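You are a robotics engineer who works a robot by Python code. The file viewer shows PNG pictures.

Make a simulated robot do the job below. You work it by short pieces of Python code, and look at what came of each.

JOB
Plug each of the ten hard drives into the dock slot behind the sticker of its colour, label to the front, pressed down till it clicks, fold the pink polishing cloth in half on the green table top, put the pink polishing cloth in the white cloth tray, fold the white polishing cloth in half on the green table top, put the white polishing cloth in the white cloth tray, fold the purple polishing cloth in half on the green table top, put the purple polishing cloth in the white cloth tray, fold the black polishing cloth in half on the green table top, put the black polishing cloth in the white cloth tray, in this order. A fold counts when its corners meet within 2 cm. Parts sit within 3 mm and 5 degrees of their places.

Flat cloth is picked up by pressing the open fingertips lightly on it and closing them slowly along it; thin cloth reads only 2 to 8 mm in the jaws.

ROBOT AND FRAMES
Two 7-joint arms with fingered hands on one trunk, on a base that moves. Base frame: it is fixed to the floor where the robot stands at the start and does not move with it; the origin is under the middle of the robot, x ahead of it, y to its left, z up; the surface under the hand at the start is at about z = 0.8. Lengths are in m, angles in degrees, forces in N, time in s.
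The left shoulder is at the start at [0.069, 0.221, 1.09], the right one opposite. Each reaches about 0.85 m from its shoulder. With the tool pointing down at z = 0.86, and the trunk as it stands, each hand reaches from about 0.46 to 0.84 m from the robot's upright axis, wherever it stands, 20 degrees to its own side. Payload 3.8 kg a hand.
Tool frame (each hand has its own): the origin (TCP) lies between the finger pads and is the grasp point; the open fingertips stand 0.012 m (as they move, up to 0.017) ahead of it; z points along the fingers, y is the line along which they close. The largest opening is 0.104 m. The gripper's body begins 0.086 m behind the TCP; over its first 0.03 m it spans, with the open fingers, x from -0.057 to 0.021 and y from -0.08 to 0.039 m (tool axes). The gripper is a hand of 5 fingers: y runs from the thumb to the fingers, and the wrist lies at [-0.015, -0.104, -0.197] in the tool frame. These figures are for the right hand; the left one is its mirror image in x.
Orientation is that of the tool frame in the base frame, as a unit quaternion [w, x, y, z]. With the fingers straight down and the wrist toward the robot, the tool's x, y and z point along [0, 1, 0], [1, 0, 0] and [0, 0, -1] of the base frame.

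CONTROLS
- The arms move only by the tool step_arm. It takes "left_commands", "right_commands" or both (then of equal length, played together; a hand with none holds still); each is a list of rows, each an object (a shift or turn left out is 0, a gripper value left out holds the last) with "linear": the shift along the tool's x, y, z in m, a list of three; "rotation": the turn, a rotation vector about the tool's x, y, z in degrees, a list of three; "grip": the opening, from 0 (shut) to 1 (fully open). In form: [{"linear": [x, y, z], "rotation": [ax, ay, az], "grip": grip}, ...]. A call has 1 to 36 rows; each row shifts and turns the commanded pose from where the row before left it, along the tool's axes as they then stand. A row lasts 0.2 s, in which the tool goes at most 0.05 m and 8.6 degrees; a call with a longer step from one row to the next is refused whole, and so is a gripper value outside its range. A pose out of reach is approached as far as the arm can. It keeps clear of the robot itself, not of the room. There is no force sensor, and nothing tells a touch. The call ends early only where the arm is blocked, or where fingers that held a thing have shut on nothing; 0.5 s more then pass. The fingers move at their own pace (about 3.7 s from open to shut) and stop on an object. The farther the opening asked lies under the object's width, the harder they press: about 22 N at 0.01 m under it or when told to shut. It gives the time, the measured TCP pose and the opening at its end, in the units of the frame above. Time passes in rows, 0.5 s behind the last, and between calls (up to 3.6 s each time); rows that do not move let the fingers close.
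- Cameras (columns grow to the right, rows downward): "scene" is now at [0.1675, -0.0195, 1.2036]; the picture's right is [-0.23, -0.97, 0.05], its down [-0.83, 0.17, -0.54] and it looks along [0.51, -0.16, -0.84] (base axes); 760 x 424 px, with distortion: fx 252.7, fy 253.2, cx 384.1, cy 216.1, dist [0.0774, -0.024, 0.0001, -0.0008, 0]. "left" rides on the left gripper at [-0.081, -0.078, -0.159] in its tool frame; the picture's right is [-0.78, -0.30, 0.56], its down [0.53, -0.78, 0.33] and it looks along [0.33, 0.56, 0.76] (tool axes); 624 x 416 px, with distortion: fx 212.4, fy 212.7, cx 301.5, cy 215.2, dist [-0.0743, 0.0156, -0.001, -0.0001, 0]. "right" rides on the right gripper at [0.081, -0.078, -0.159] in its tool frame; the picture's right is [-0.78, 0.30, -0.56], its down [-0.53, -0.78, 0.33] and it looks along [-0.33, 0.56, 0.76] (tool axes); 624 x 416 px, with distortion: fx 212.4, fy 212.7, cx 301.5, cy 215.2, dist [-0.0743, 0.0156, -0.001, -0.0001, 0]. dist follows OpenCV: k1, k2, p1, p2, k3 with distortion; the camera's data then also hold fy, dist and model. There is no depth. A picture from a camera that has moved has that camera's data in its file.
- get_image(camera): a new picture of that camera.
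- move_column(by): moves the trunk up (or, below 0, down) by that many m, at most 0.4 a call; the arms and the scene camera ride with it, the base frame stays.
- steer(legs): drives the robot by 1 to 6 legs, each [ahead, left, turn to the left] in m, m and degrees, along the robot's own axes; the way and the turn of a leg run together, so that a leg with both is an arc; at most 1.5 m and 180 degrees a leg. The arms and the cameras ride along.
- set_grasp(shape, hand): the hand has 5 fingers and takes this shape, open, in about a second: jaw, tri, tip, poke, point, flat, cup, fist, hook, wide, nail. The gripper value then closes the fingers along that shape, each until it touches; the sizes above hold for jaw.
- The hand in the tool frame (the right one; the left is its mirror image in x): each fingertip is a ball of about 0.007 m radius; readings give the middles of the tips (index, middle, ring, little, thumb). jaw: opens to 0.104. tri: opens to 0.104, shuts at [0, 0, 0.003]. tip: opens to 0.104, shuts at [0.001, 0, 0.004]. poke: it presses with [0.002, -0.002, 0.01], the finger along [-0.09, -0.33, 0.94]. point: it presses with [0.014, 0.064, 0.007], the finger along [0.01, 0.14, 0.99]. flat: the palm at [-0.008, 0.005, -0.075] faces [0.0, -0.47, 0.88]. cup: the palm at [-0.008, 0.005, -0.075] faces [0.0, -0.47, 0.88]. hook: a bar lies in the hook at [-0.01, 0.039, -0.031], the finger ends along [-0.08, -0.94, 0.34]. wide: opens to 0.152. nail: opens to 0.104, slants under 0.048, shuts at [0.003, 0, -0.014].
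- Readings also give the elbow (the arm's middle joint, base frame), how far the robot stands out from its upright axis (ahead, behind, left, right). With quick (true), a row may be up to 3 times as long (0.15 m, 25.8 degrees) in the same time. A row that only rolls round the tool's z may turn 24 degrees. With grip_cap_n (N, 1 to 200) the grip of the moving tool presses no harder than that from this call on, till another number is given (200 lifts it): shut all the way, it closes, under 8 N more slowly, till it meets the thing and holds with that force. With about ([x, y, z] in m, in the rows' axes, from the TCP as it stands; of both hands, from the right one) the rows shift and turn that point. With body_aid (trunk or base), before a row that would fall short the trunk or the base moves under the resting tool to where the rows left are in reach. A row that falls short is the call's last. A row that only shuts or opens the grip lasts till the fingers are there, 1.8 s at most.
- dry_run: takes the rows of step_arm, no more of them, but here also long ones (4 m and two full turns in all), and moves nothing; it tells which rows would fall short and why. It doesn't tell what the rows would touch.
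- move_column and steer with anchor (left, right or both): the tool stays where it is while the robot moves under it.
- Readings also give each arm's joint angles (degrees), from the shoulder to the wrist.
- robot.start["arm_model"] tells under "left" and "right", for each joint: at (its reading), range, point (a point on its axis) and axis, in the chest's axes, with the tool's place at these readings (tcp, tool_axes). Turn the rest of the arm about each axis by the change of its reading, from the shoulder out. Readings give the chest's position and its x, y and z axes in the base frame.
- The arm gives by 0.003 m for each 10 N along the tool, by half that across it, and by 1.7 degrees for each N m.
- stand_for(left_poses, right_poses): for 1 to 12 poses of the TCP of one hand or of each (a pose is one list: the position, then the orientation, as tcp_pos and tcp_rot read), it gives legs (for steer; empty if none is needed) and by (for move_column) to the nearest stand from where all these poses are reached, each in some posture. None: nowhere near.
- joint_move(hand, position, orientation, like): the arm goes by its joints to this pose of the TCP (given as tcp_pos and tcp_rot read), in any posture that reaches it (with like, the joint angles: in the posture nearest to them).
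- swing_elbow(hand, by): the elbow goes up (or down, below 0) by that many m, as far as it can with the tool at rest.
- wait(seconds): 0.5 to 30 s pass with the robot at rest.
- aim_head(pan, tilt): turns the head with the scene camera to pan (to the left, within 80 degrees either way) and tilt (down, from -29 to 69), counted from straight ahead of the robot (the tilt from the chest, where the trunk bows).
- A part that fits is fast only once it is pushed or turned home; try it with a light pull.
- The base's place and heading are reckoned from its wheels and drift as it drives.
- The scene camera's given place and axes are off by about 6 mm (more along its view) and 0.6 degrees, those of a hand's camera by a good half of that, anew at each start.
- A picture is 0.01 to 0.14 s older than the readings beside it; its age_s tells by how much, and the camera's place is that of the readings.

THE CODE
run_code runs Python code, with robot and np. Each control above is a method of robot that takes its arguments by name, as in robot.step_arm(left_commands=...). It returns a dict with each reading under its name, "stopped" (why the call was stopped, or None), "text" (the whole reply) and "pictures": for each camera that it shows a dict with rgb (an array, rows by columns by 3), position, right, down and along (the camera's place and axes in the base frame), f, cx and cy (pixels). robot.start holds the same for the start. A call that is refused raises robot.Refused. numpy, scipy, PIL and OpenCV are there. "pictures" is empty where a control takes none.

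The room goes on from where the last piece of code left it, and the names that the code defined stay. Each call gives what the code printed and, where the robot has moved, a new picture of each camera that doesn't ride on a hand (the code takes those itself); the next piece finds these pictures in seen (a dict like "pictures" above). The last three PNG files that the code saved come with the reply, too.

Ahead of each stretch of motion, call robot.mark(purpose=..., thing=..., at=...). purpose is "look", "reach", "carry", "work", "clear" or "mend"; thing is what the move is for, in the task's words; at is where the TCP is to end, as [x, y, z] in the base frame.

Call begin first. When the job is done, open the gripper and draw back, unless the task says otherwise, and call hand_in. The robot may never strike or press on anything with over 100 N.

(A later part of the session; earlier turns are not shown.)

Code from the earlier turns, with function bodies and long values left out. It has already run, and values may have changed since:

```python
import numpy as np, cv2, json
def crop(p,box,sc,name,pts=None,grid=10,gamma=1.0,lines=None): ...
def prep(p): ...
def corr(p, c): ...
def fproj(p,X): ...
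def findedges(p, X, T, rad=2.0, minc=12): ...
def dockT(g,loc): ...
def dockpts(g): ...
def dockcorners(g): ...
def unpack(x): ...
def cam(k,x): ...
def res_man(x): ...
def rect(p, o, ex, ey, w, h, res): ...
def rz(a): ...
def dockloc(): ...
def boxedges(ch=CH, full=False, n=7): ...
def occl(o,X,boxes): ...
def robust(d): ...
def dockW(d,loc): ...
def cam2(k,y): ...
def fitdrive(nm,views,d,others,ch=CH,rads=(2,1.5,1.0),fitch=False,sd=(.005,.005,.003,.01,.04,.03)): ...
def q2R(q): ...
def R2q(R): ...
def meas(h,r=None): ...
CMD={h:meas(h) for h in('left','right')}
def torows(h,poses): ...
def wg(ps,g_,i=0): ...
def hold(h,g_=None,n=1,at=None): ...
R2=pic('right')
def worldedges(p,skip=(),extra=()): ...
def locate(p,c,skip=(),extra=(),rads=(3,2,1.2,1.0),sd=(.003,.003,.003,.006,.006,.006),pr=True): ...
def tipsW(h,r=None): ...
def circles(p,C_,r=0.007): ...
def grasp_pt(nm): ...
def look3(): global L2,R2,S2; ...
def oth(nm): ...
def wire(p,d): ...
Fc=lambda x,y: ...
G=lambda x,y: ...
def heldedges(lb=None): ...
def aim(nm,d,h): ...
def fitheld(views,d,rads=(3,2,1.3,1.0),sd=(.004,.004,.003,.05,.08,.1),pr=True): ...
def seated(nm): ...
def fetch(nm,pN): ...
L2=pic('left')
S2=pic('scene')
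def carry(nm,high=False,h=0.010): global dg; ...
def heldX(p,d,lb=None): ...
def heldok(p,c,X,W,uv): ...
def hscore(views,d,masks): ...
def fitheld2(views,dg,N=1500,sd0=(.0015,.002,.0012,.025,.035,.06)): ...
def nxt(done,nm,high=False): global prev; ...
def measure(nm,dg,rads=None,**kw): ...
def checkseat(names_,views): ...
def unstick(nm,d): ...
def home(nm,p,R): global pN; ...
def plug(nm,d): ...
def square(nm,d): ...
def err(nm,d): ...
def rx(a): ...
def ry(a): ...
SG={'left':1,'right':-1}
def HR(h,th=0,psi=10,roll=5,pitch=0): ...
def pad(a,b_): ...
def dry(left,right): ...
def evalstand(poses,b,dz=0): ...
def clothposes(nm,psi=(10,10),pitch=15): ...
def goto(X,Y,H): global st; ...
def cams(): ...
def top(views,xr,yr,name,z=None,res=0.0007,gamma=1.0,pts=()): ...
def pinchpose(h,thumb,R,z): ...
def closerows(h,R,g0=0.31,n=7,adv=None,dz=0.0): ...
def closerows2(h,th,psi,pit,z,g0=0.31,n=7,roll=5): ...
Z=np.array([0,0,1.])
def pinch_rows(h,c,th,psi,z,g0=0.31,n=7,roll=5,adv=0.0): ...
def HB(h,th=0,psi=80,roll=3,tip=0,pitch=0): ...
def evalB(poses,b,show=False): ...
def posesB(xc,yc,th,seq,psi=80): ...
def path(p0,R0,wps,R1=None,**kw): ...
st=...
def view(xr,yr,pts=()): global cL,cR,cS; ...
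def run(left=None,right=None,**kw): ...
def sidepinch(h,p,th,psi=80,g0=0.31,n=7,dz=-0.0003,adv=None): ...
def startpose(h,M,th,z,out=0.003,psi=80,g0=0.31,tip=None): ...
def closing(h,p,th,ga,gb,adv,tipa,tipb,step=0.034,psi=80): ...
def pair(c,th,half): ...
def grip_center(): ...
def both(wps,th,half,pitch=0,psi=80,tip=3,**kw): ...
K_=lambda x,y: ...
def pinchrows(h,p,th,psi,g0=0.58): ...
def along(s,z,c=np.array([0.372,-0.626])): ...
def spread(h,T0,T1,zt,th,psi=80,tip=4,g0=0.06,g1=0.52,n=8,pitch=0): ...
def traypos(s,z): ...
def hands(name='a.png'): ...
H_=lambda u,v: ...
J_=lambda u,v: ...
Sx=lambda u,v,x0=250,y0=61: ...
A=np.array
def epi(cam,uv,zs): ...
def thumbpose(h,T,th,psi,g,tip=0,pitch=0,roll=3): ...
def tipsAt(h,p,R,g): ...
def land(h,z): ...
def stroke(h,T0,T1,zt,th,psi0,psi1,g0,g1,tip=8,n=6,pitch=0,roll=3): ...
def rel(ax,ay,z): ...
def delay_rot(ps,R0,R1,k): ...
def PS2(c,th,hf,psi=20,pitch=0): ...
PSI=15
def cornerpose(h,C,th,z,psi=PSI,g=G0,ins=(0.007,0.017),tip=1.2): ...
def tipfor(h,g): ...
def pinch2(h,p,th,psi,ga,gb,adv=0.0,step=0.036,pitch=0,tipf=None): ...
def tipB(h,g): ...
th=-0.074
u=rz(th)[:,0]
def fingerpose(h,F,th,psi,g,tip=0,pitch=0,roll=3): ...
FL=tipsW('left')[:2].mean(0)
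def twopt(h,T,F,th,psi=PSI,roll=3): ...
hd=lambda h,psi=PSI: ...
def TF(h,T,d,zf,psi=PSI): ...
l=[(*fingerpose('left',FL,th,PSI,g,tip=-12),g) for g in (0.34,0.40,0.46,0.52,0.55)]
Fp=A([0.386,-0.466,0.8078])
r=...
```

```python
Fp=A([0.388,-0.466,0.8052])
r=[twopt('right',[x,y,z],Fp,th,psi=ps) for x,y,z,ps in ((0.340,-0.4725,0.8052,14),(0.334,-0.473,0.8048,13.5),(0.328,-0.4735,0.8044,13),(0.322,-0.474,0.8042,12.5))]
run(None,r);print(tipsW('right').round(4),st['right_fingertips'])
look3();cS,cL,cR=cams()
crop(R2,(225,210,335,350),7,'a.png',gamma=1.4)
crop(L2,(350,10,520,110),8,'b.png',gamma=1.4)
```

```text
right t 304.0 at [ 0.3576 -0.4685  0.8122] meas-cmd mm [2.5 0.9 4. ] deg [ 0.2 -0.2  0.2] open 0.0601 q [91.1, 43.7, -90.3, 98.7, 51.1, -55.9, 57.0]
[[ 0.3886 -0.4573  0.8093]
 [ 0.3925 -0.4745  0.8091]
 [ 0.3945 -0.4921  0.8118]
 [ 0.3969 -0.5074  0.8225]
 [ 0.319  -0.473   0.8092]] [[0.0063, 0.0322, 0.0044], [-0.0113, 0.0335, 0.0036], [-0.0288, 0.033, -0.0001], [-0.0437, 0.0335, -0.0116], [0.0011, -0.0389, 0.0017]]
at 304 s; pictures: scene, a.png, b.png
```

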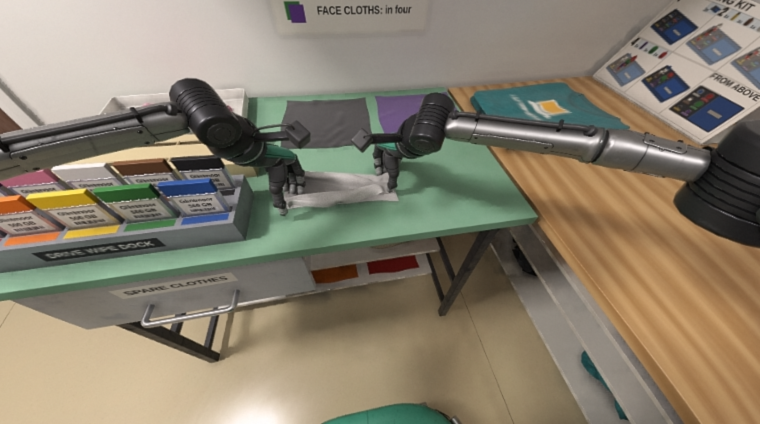

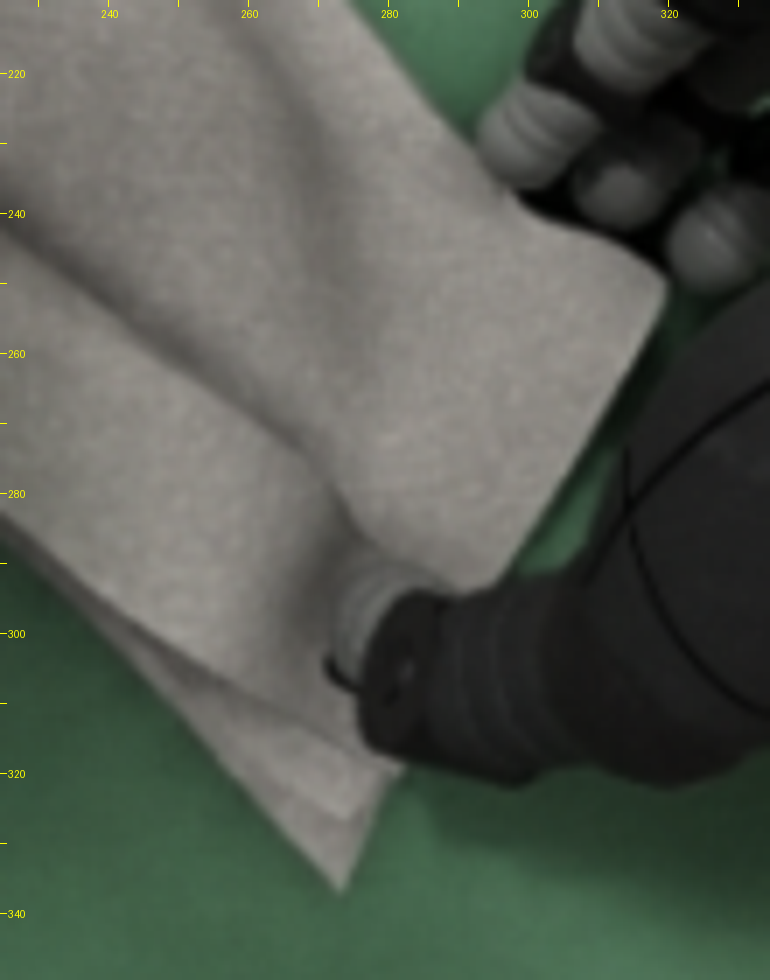

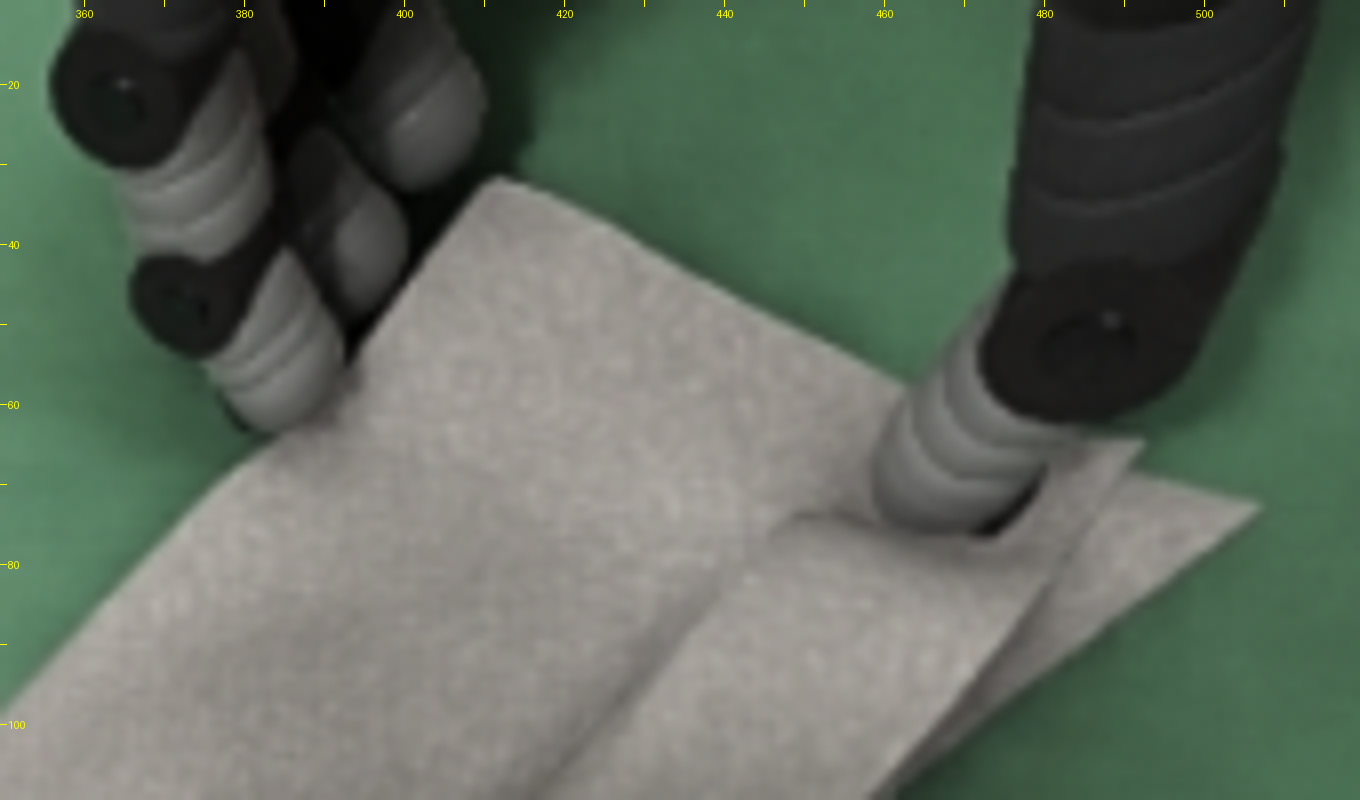

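```python
CMD['right']=(CMD['right'][0],CMD['right'][1])
r=[TF('right',[0.320,-0.474,0.816],0.066,0.818,psi=13),TF('right',[0.306,-0.477,0.828],0.056,0.831,psi=13),TF('right',[0.296,-0.479,0.834],0.050,0.838,psi=13)]
run(None,r)
look3();cS,cL,cR=cams()
crop(R2,(180,190,335,340),7,'a.png',gamma=1.4)
crop(L2,(350,10,520,150),7,'b.png',gamma=1.4)
top([cS,cL,cR],(0.26,0.45),(-0.52,-0.22),'c.png',res=0.0005,gamma=1.4)
```

```text
right t 306.4 at [ 0.321  -0.4754  0.8389] meas-cmd mm [ 0.4 -0.  -0.6] deg [ 0.1  0.  -0.3] open 0.0338 q [92.3, 51.2, -90.3, 111.8, 45.8, -58.2, 63.3]
at 306 s; pictures: scene, a.png, b.png, c.png
```

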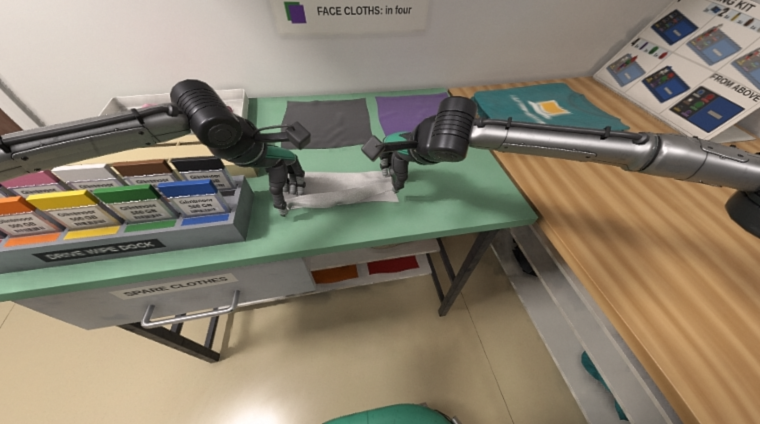

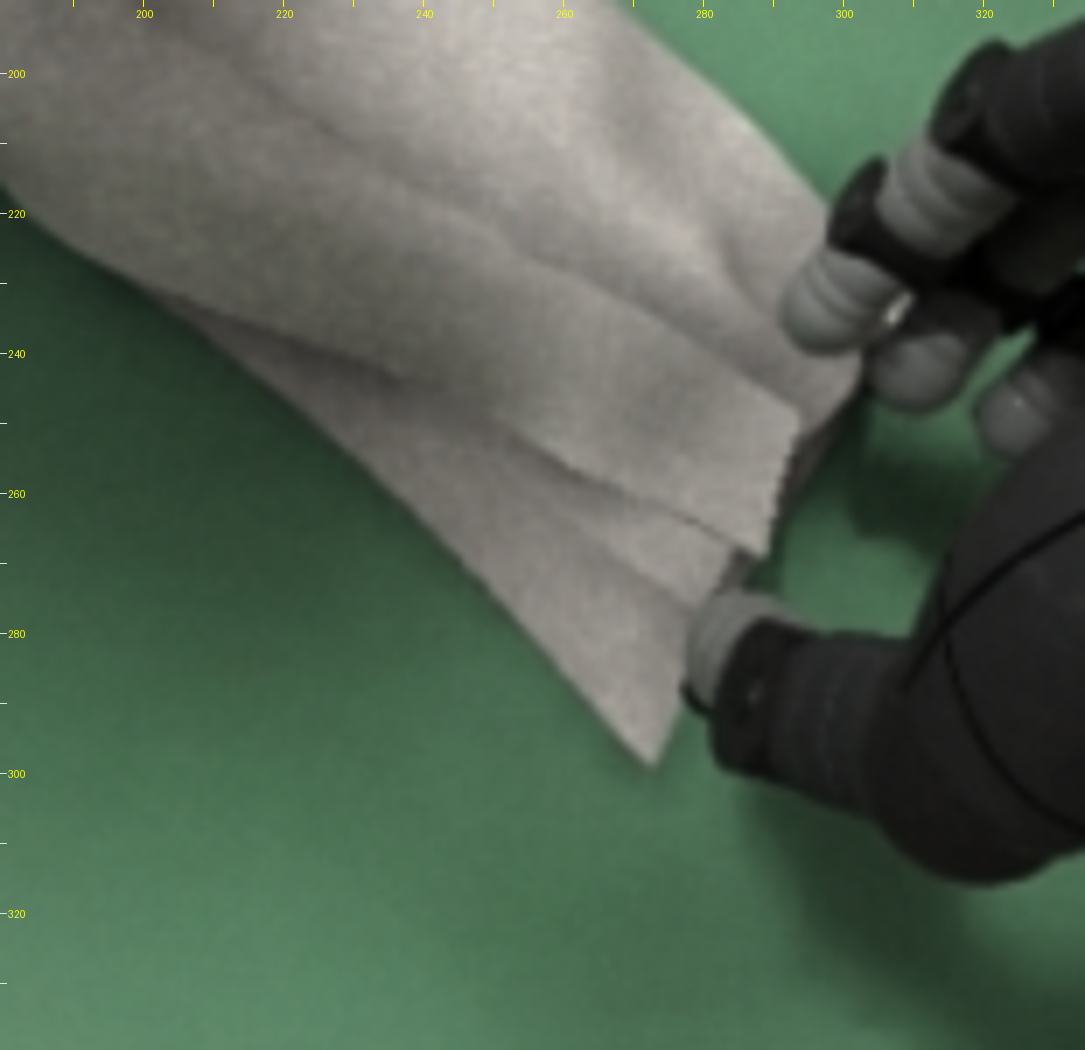

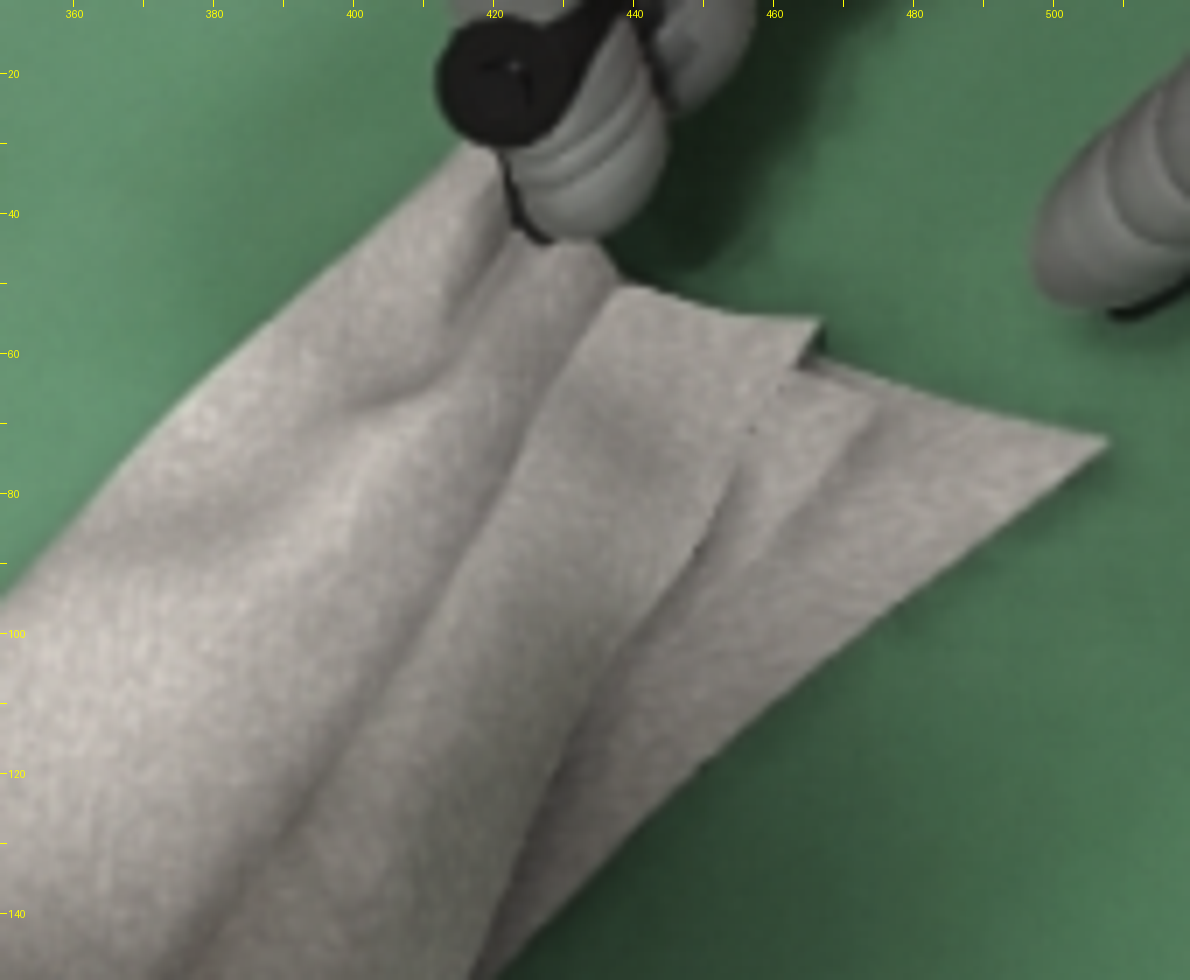

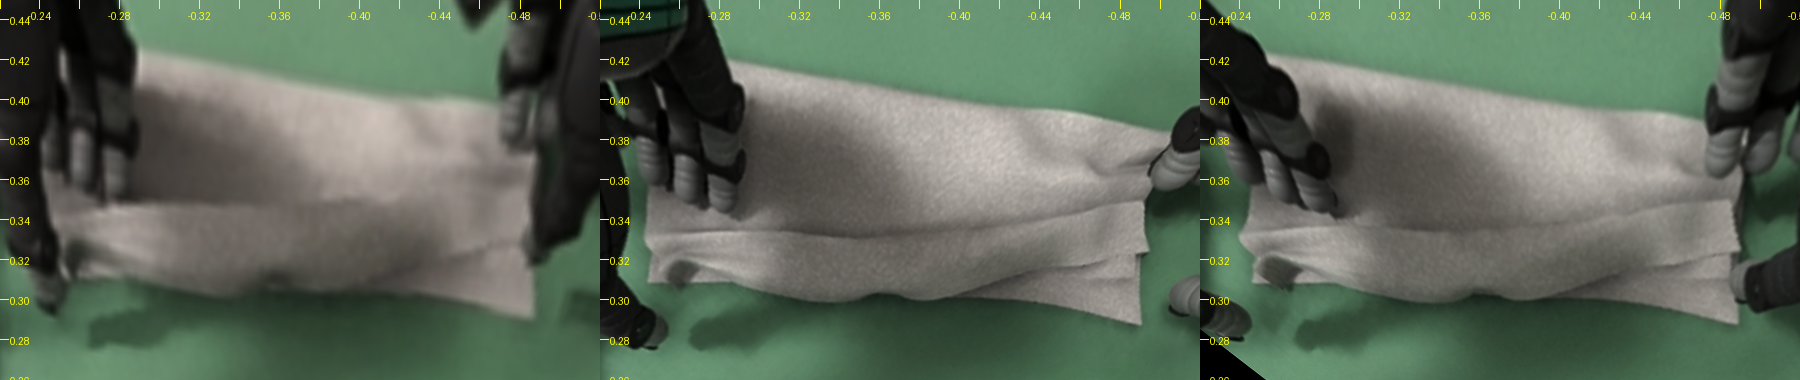

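```python
TR0=A([0.332,-0.474,0.8082]);FR0=A([0.360,-0.468,0.8052])
TL0=A([0.319,-0.258,0.8072]);FL0=A([0.350,-0.268,0.8062])
up=lambda P,d:A(P)+Z*d
r=[twopt('right',up(TR0,0.026)-u*0.018,up(FR0,0.03),th,13),twopt('right',up(TR0,0.022),up(FR0,0.024),th,13),twopt('right',up(TR0,0.022),up(FR0,0.023),th,13),twopt('right',up(TR0,0.012),up(FR0,0.012),th,13),twopt('right',up(TR0,0.004),up(FR0,0.004),th,13),twopt('right',TR0,FR0,th,13)]
l=[twopt('left',up(TL0,0.021)-u*0.025,up(FL0,0.010),th,15),twopt('left',up(TL0,0.021)-u*0.010,up(FL0,0.014),th,15),twopt('left',up(TL0,0.020),up(FL0,0.016),th,15),twopt('left',up(TL0,0.012),up(FL0,0.010),th,15),twopt('left',up(TL0,0.004),up(FL0,0.004),th,15),twopt('left',TL0,FL0,th,15)]
for h,a in(('left',l),('right',r)):print([round(np.linalg.norm(x['rotation']),1) for x in torows(h,a)],[round(q[2],2) for q in a])
# hold the poses above the cloth while the fingers take their opening
l=l[:3]+[l[2]]*2+l[3:];r=r[:3]+[r[2]]*2+r[3:]
robot.mark(purpose='mend',thing='white polishing cloth',at=r[-1][0].tolist())
run(l,r);print(tipsW('left').round(4),tipsW('right').round(4),st['left_fingertips'],st['right_fingertips'])
look3();cS,cL,cR=cams();hands('a.png')
```

```text
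[np.float64(1.1), np.float64(1.5), np.float64(2.4), np.float64(3.5), np.float64(3.5), np.float64(0.0)] [np.float64(0.41), np.float64(0.27), np.float64(0.17), np.float64(0.17), np.float64(0.16), np.float64(0.16)]
[np.float64(3.2), np.float64(2.5), np.float64(2.0), np.float64(2.0), np.float64(0.0), np.float64(0.0)] [np.float64(0.3), np.float64(0.13), np.float64(0.13), np.float64(0.13), np.float64(0.13), np.float64(0.13)]
left t 308.5 at [ 0.335  -0.2625  0.8115] meas-cmd mm [0.3 0.8 1.3] deg [-0.1  0.2  0.2] open 0.0183 q [95.5, 46.6, -95.8, 103.3, 56.7, -52.8, 52.3]
right t 308.5 at [ 0.3474 -0.4714  0.8115] meas-cmd mm [0.7 0.5 1.3] deg [ 0.1 -0.2 -0.1] open 0.0108 q [92.0, 42.6, -89.8, 96.5, 58.3, -59.6, 52.5]
[[ 0.3477 -0.2743  0.807 ]
 [ 0.3541 -0.2577  0.8074]
 [ 0.3597 -0.2417  0.8096]
 [ 0.3668 -0.2277  0.8206]
 [ 0.32   -0.2572  0.8085]] [[ 0.3586 -0.4627  0.8069]
 [ 0.3607 -0.4807  0.8058]
 [ 0.3653 -0.4974  0.8091]
 [ 0.3706 -0.5119  0.8202]
 [ 0.3351 -0.4736  0.8094]] [[-0.0067, 0.0159, 0.0048], [0.011, 0.0165, 0.0035], [0.0278, 0.0166, 0.0003], [0.0427, 0.0187, -0.0115], [0.0003, -0.0159, 0.003]] [[0.0067, 0.0127, 0.0041], [-0.0114, 0.0121, 0.0043], [-0.0284, 0.0139, 0.0], [-0.0429, 0.0163, -0.0121], [-0.0005, -0.0123, 0.0029]]
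at 309 s; pictures: scene, a.png
```

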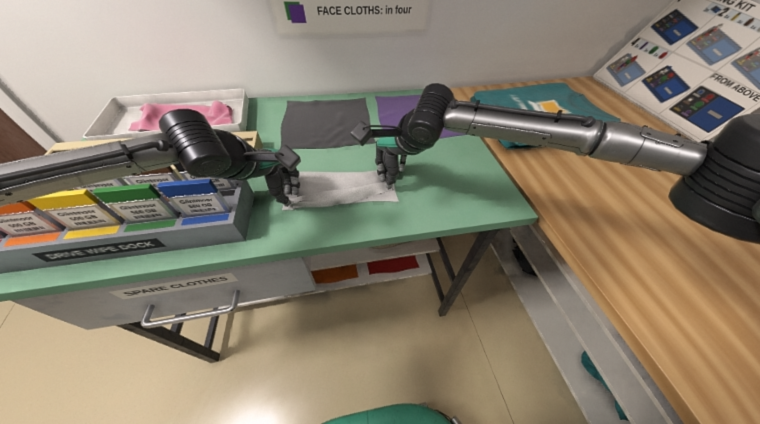

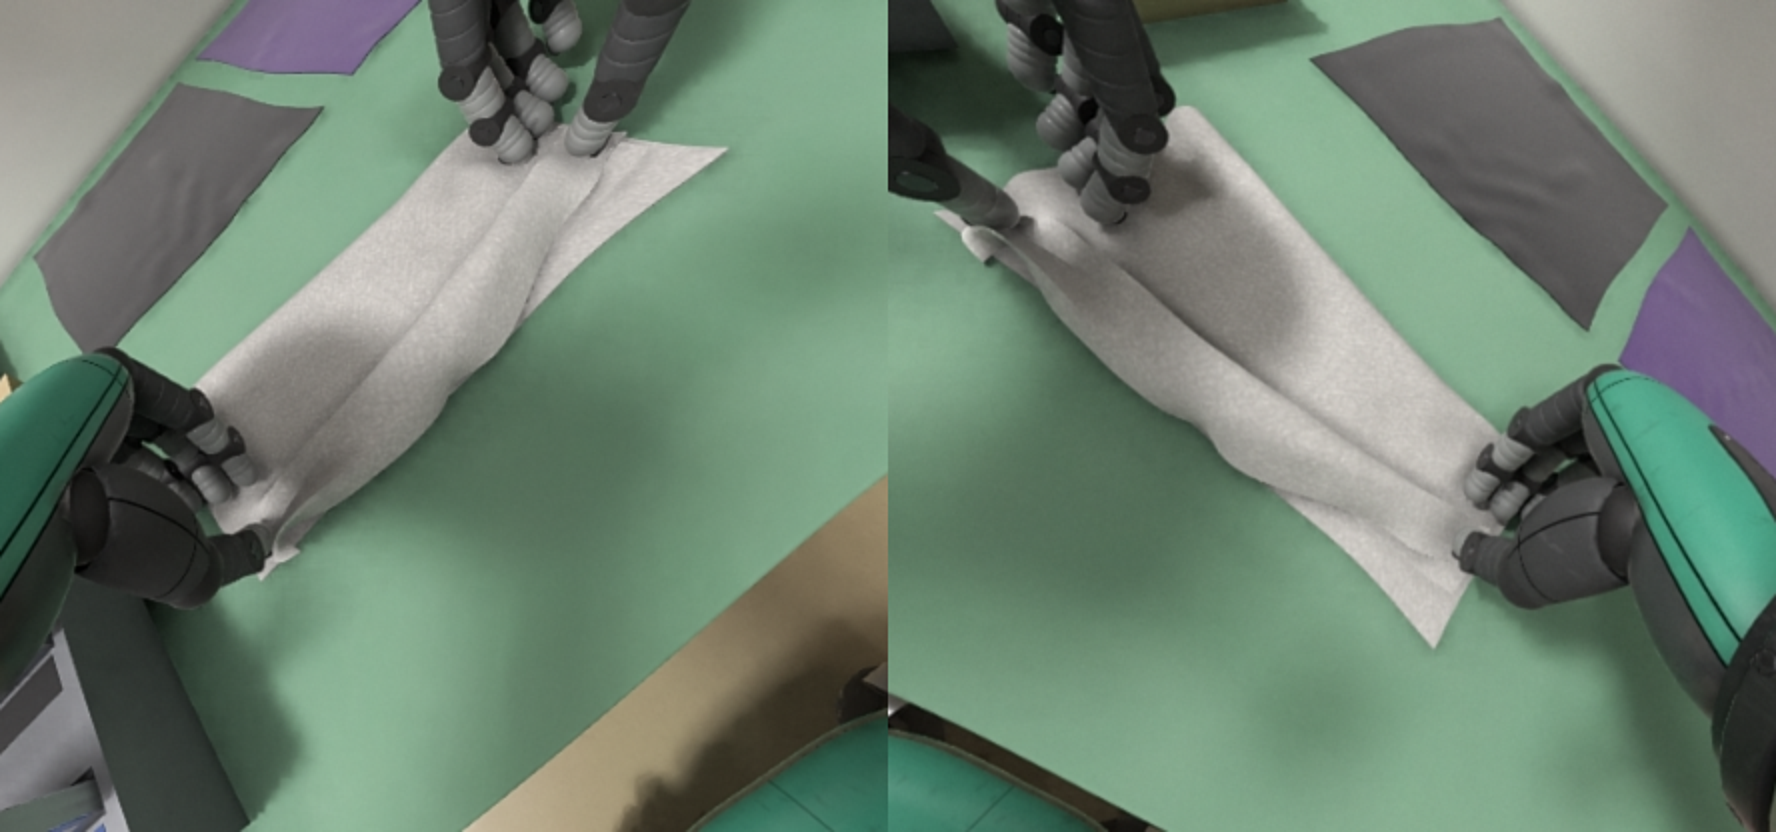

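```python
def spr(h,T0,T1,F0,F1,f0,f1,n,psi):
    return [twopt(h,T0+(T1-T0)*f,F0+(F1-F0)*f,th,psi) for f in np.linspace(f0,f1,n+1)[1:]]
TR1=A([0.300,-0.479,0.8056]);FR1=A([0.395,-0.466,0.8048]);FR0[2]=0.8046
TL1=A([0.321,-0.256,0.8068]);FL1=A([0.368,-0.270,0.8058])
run(spr('left',TL0,TL1,FL0,FL1,0,1,6,15),spr('right',TR0,TR1,FR0,FR1,0,0.55,6,12))
print(tipsW('left').round(4),tipsW('right').round(4))
look3();cS,cL,cR=cams();hands('a.png')
top([cS,cL,cR],(0.26,0.45),(-0.52,-0.22),'c.png',res=0.0005,gamma=1.4)
```

```text
left t 310.4 at [ 0.3443 -0.2643  0.8115] meas-cmd mm [-0.1 -0.3  1.7] deg [-0.1  0.2  0.2] open 0.0369 q [95.6, 45.4, -95.4, 101.0, 57.8, -52.5, 50.9]
right t 310.4 at [ 0.3474 -0.4724  0.8103] meas-cmd mm [0.2 0.  1.1] deg [ 0.2 -0.3 -0.2] open 0.0535 q [92.8, 44.0, -91.9, 99.2, 54.0, -57.5, 57.2]
[[ 0.3646 -0.2773  0.8071]
 [ 0.3734 -0.2631  0.8067]
 [ 0.3764 -0.2457  0.8094]
 [ 0.3825 -0.233   0.8209]
 [ 0.3185 -0.2556  0.8088]] [[ 0.3777 -0.462   0.8058]
 [ 0.3852 -0.4784  0.8071]
 [ 0.3841 -0.4949  0.8088]
 [ 0.3878 -0.511   0.8192]
 [ 0.3137 -0.4766  0.8071]]
at 311 s; pictures: scene, a.png, c.png
```

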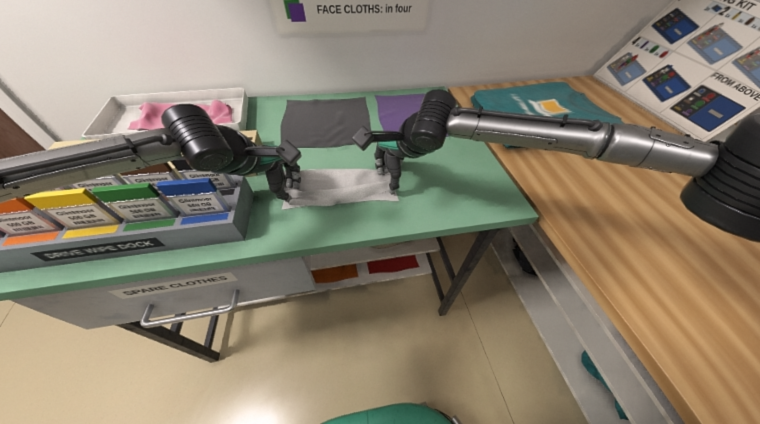

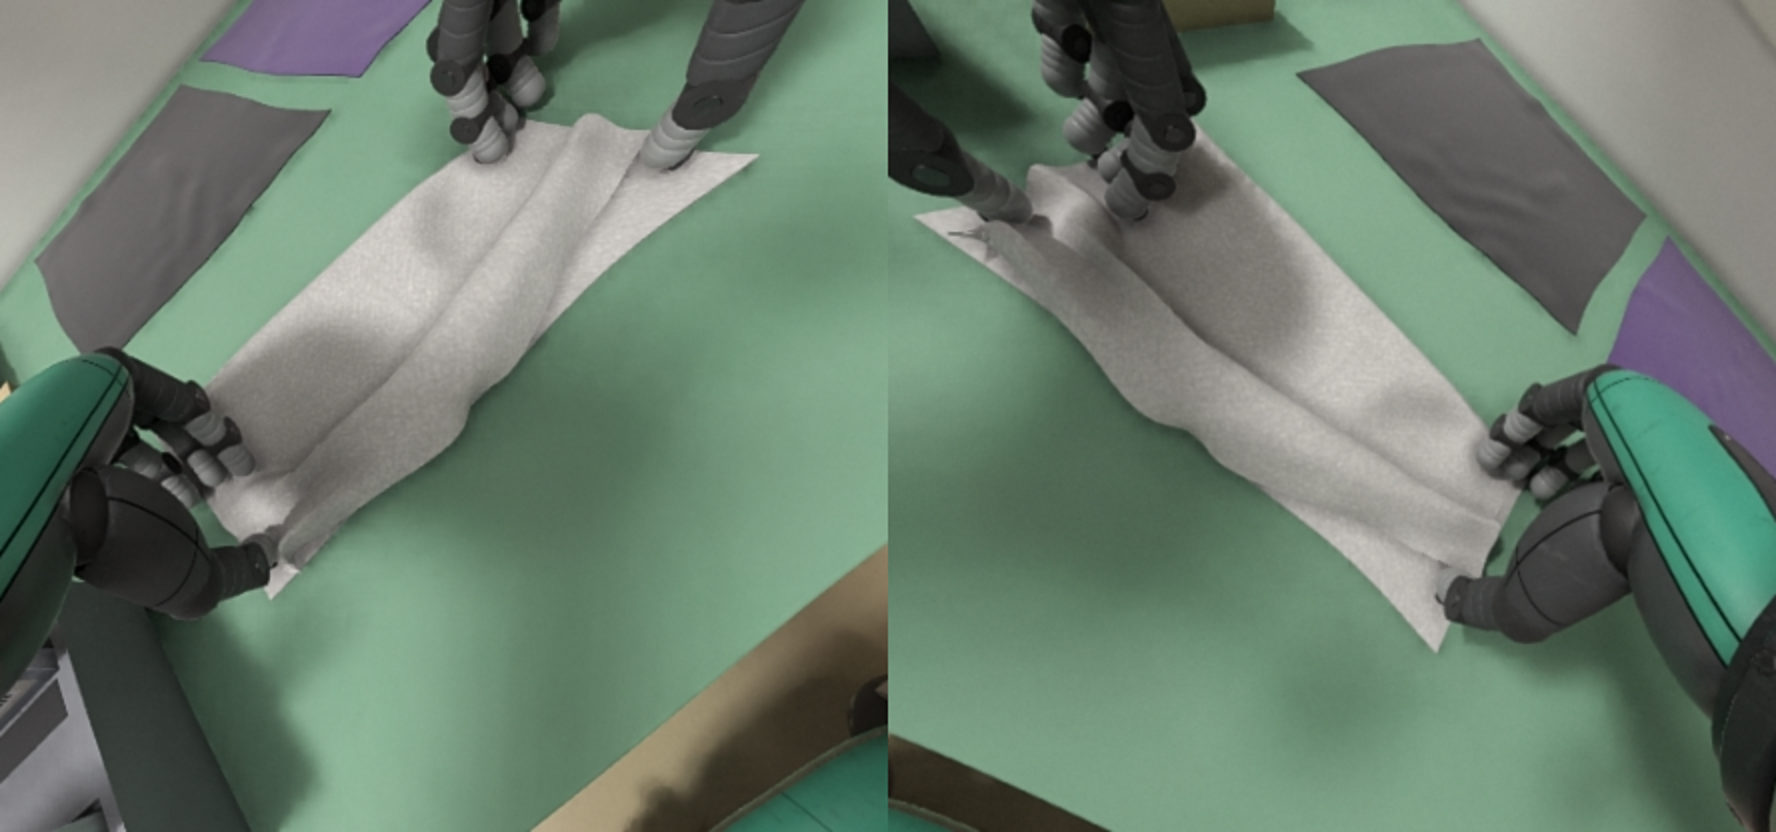

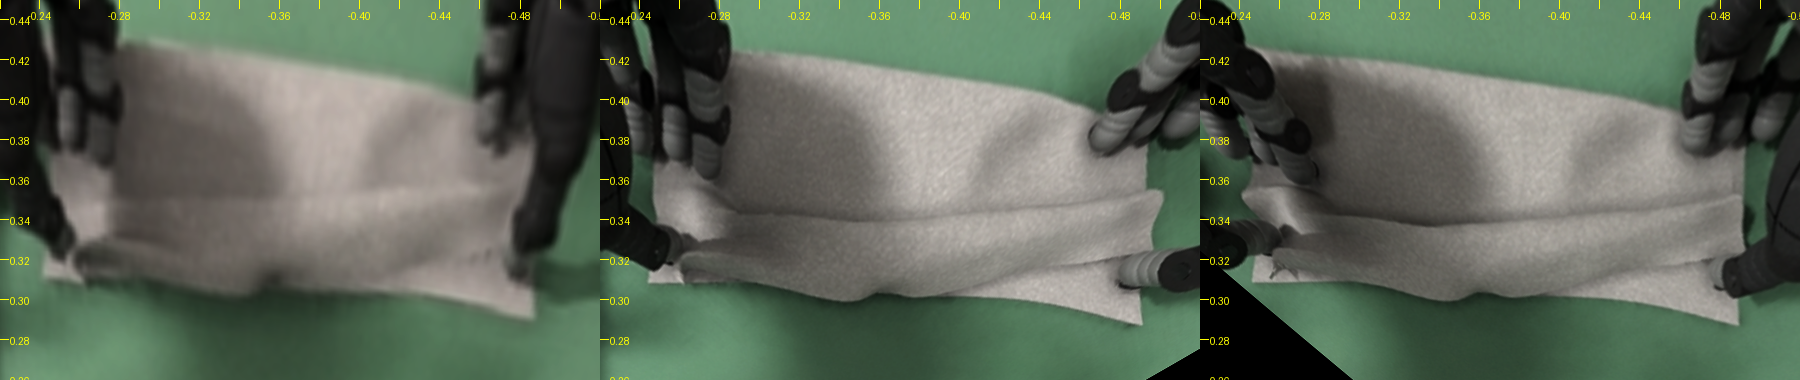

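```python
def TH(h,T,psi=13,g=0.5,tip=7):
    p,R=thumbpose(h,T,th,psi,g,tip=tip);return (p,R,None)
r=[TH('right',[0.314,-0.4765,0.815],tip=4),TH('right',[0.325,-0.4765,0.820]),TH('right',[0.331,-0.4765,0.815]),TH('right',[0.331,-0.4765,0.808]),TH('right',[0.331,-0.4765,0.8048])]
r+=[TH('right',A([0.331,-0.4765,0.8046])*(1-f)+A([0.297,-0.481,0.8046])*f) for f in (0.08,0.25,0.45,0.65,0.85,1.0)]
l=path(*CMD['left'],[CMD['left'][0]+Z*0.02,CMD['left'][0]+u*0.035+Z*0.04],CMD['left'][1],n=5)
l,r=pad(l,r)
run(l,r);print(tipsW('right').round(4))
look3();cS,cL,cR=cams();hands('a.png')
top([cS,cL,cR],(0.26,0.45),(-0.52,-0.22),'c.png',res=0.0005,gamma=1.4)
```

```text
left t 313.4 at [ 0.3795 -0.2658  0.8506] meas-cmd mm [0.2 0.8 0.8] deg [-0.1 -0.2  0. ] open 0.0311 q [98.9, 41.7, -93.3, 93.4, 65.0, -53.7, 44.0]
right t 313.4 at [ 0.332  -0.4757  0.8149] meas-cmd mm [2.  0.4 3.2] deg [ 0.3 -0.3  0.1] open 0.0502 q [89.0, 50.2, -90.8, 108.9, 41.2, -54.3, 64.2]
[[ 0.3624 -0.4646  0.8148]
 [ 0.3659 -0.4814  0.814 ]
 [ 0.3691 -0.4975  0.8179]
 [ 0.3717 -0.5137  0.8284]
 [ 0.3003 -0.4811  0.8075]]
at 314 s; pictures: scene, a.png, c.png
```

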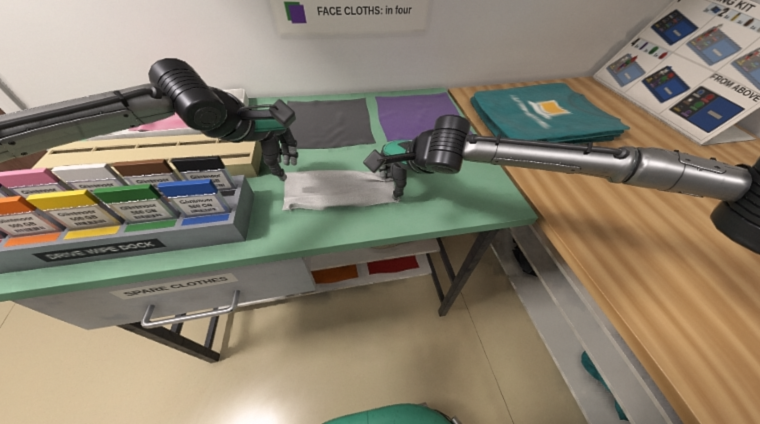

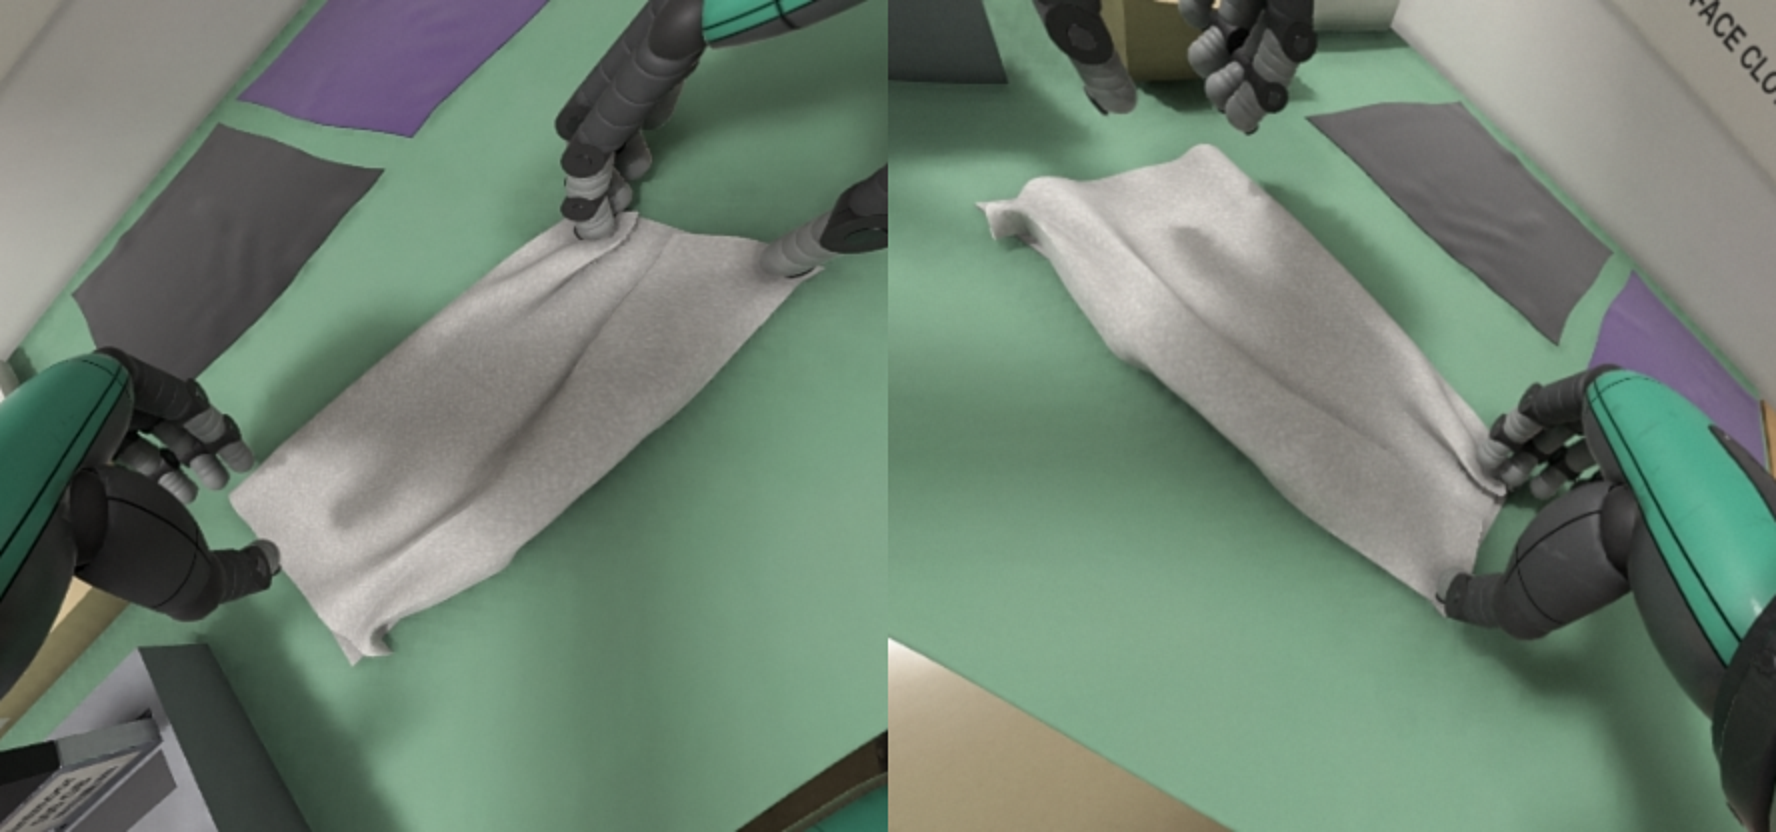

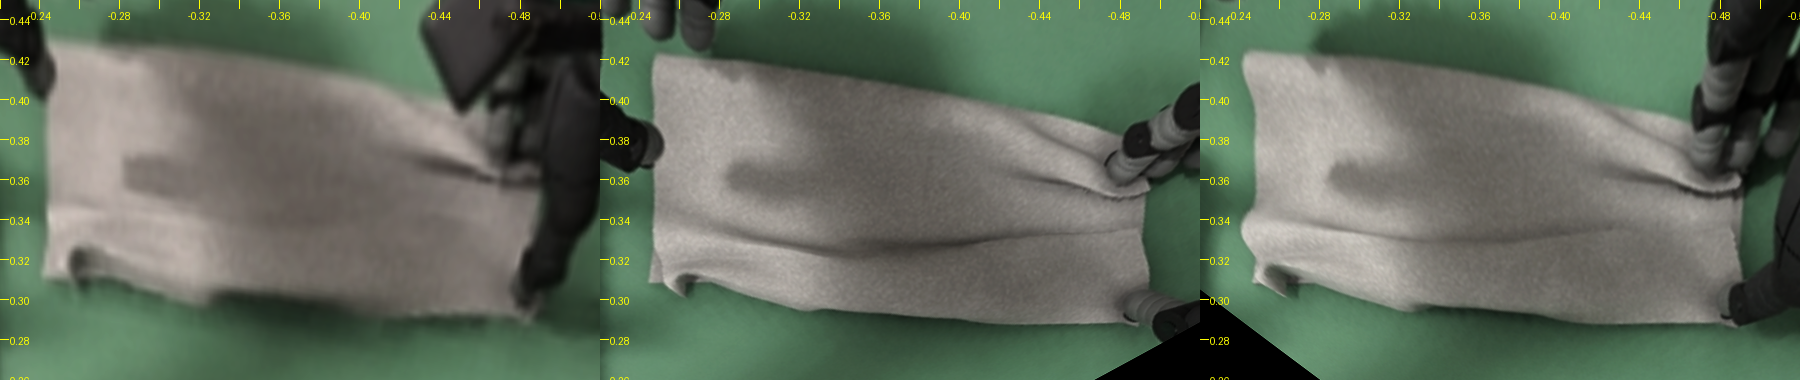

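```python
T=A([0.298,-0.481,0.8052])
r=[]
for g,tp in ((0.56,5.0),(0.62,3.6),(0.68,2.8),(0.75,2.4),(0.82,2.0),(0.89,1.8),(0.95,1.7)):
    p,R=thumbpose('right',T,th,12,g,tip=tp);r.append((p,R,g));
print([tipsAt('right',*q)[1].round(4).tolist() for q in r])
run(None,r);print(tipsW('right').round(4))
look3();cS,cL,cR=cams();hands('a.png')
top([cS,cL,cR],(0.26,0.45),(-0.52,-0.22),'c.png',res=0.0005,gamma=1.4)
```

```text
[[0.3724, -0.4819, 0.8101], [0.3787, -0.481, 0.8087], [0.3849, -0.4802, 0.8078], [0.3921, -0.4792, 0.8075], [0.3993, -0.4782, 0.8071], [0.4065, -0.4772, 0.807], [0.4127, -0.4764, 0.807]]
right t 315.4 at [ 0.3556 -0.4733  0.8092] meas-cmd mm [ 0.8  0.1 -0.7] deg [ 0.   0.1 -0.2] open 0.0964 q [91.7, 44.0, -91.6, 98.9, 51.0, -55.9, 58.2]
[[ 0.4085 -0.4598  0.8067]
 [ 0.4133 -0.4763  0.8063]
 [ 0.4155 -0.4935  0.8086]
 [ 0.4162 -0.509   0.8264]
 [ 0.2955 -0.4811  0.8064]]
at 315 s; pictures: scene, a.png, c.png
```

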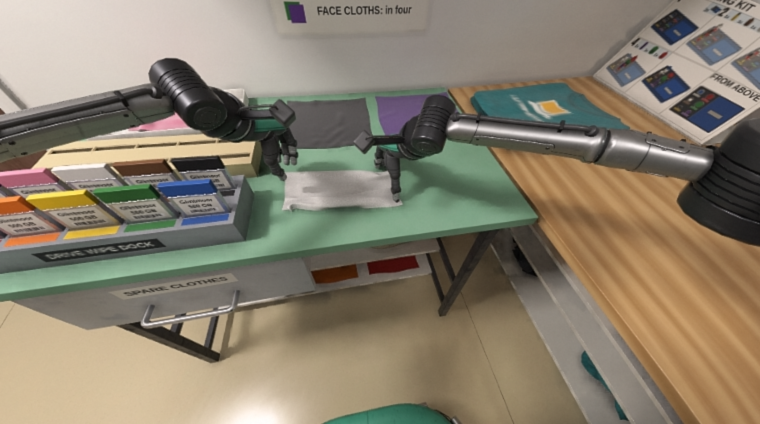

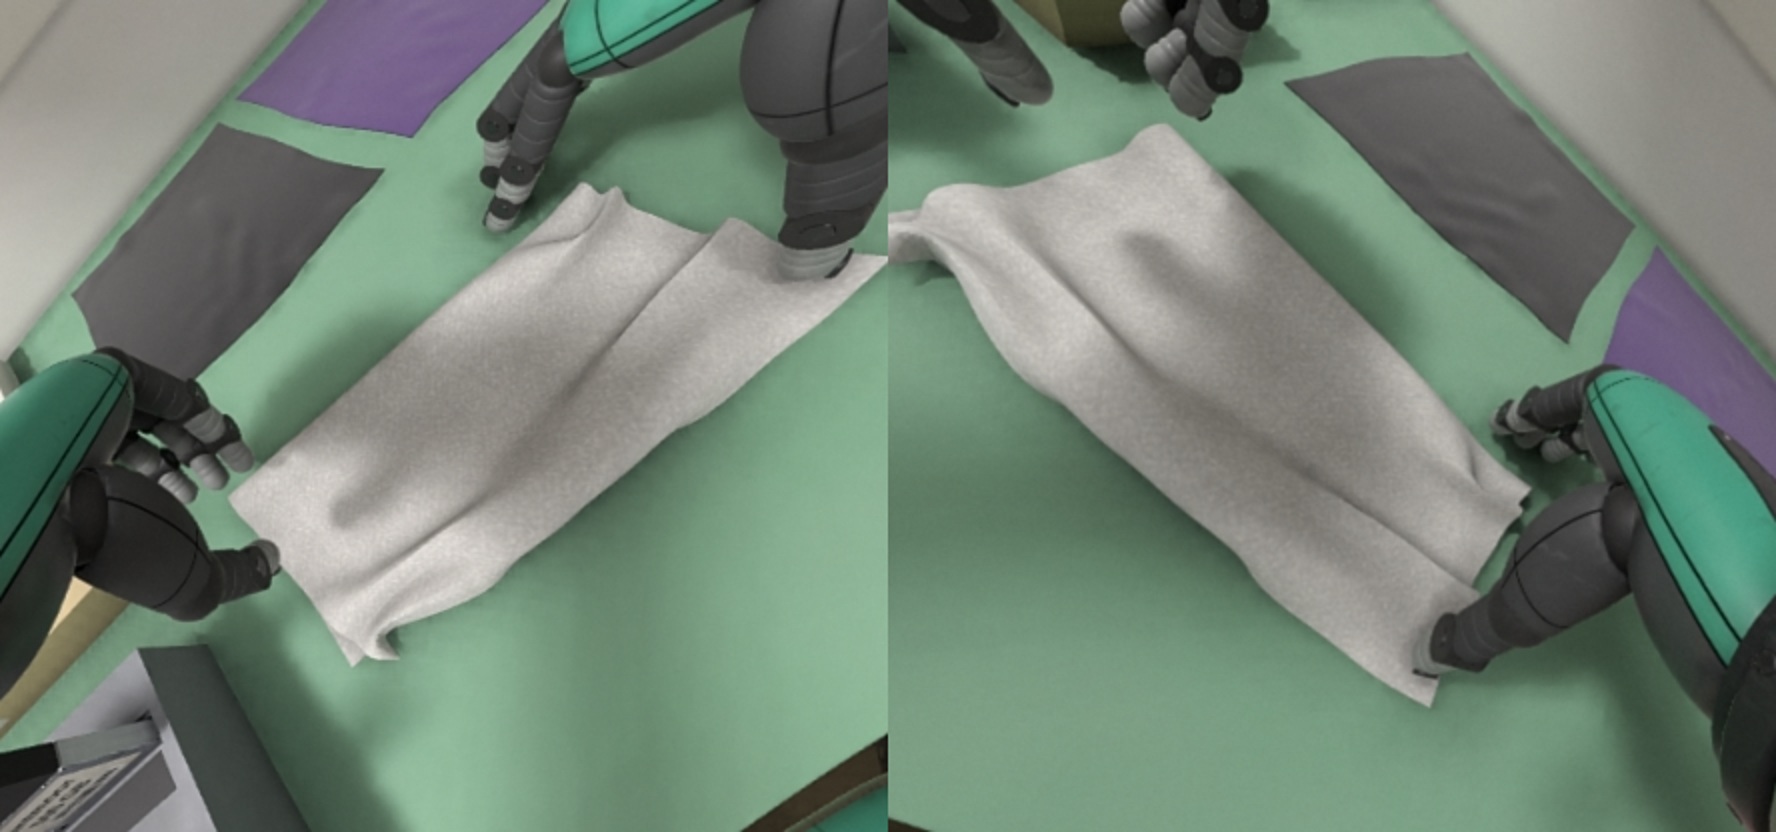

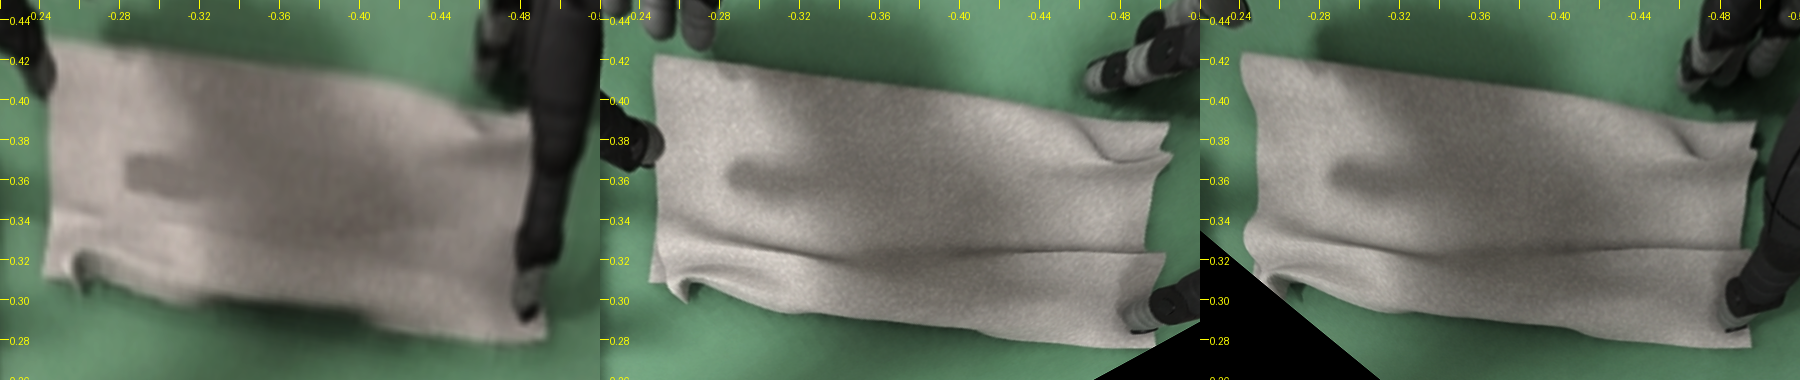

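```python
TLa=A([0.383,-0.268,0.8052]);TLb=TLa+[0.010,0.011,0]
TRa=A([0.349,-0.472,0.8046]);TRb=TRa+[0.015,0.008,0]
G=0.5
def TG(h,T,g=G,psi=15,tip=6):
    p,R=thumbpose(h,T,th,psi,g,tip=tip);return (p,R,g)
pr0,Rr0=CMD['right']
r=[(pr0+Z*0.012,Rr0,None),(pr0+Z*0.026+u*0.004,Rr0,G),TG('right',up(TRa,0.028)),TG('right',up(TRa,0.028)),TG('right',up(TRa,0.028))]
l=[TG('left',up(TLa,0.040)-u*0.015),TG('left',up(TLa,0.032)-u*0.005),TG('left',up(TLa,0.028)),TG('left',up(TLa,0.028)),TG('left',up(TLa,0.028))]
robot.mark(purpose='work',thing='white polishing cloth',at=l[-1][0].tolist())
for h,a,Ta,Tb in(('left',l,TLa,TLb),('right',r,TRa,TRb)):
    a[3]=(a[3][0],a[3][1],G+0.001)
    a+=[TG(h,up(Ta,0.015)),TG(h,up(Ta,0.005)),TG(h,Ta),TG(h,Ta)]+[TG(h,Ta+(Tb-Ta)*f) for f in (0.3,0.7,1.0,1.0)]+[TG(h,up(Tb,0.008)),TG(h,up(Tb,0.022)),TG(h,up(Tb,0.03))]
print([round(np.linalg.norm(x['rotation']),1) for x in torows('left',l)])
# let the right fingers reach their opening in the air first
run(l[:5],r[:5],quiet=True);print(st['right_opening'],st['left_opening'])
run(l[5:],r[5:])
look3();cS,cL,cR=cams();hands('a.png')
top([cS,cL,cR],(0.26,0.45),(-0.52,-0.22),'c.png',res=0.0005,gamma=1.4)
```

```text
[np.float64(6.0), np.float64(0.0), np.float64(0.0), np.float64(0.0), np.float64(0.0), np.float64(0.0), np.float64(0.0), np.float64(0.0), np.float64(0.0), np.float64(0.0), np.float64(0.0), np.float64(0.0), np.float64(0.0), np.float64(0.0), np.float64(0.0), np.float64(0.0)]
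0.0513 0.0514
left t 319.6 at [ 0.4251 -0.2677  0.8424] meas-cmd mm [0.4 0.2 0.7] deg [ 0.1 -0.  -0. ] open 0.0518 q [96.8, 38.4, -93.0, 85.4, 61.3, -46.4, 42.3]
right t 319.6 at [ 0.3983 -0.458   0.8402] meas-cmd mm [ 1.4 -0.1 -0.9] deg [ 0.2  0.  -0.1] open 0.0517 q [93.3, 39.6, -89.0, 91.6, 53.0, -52.6, 51.9]
at 320 s; pictures: scene, a.png, c.png
```

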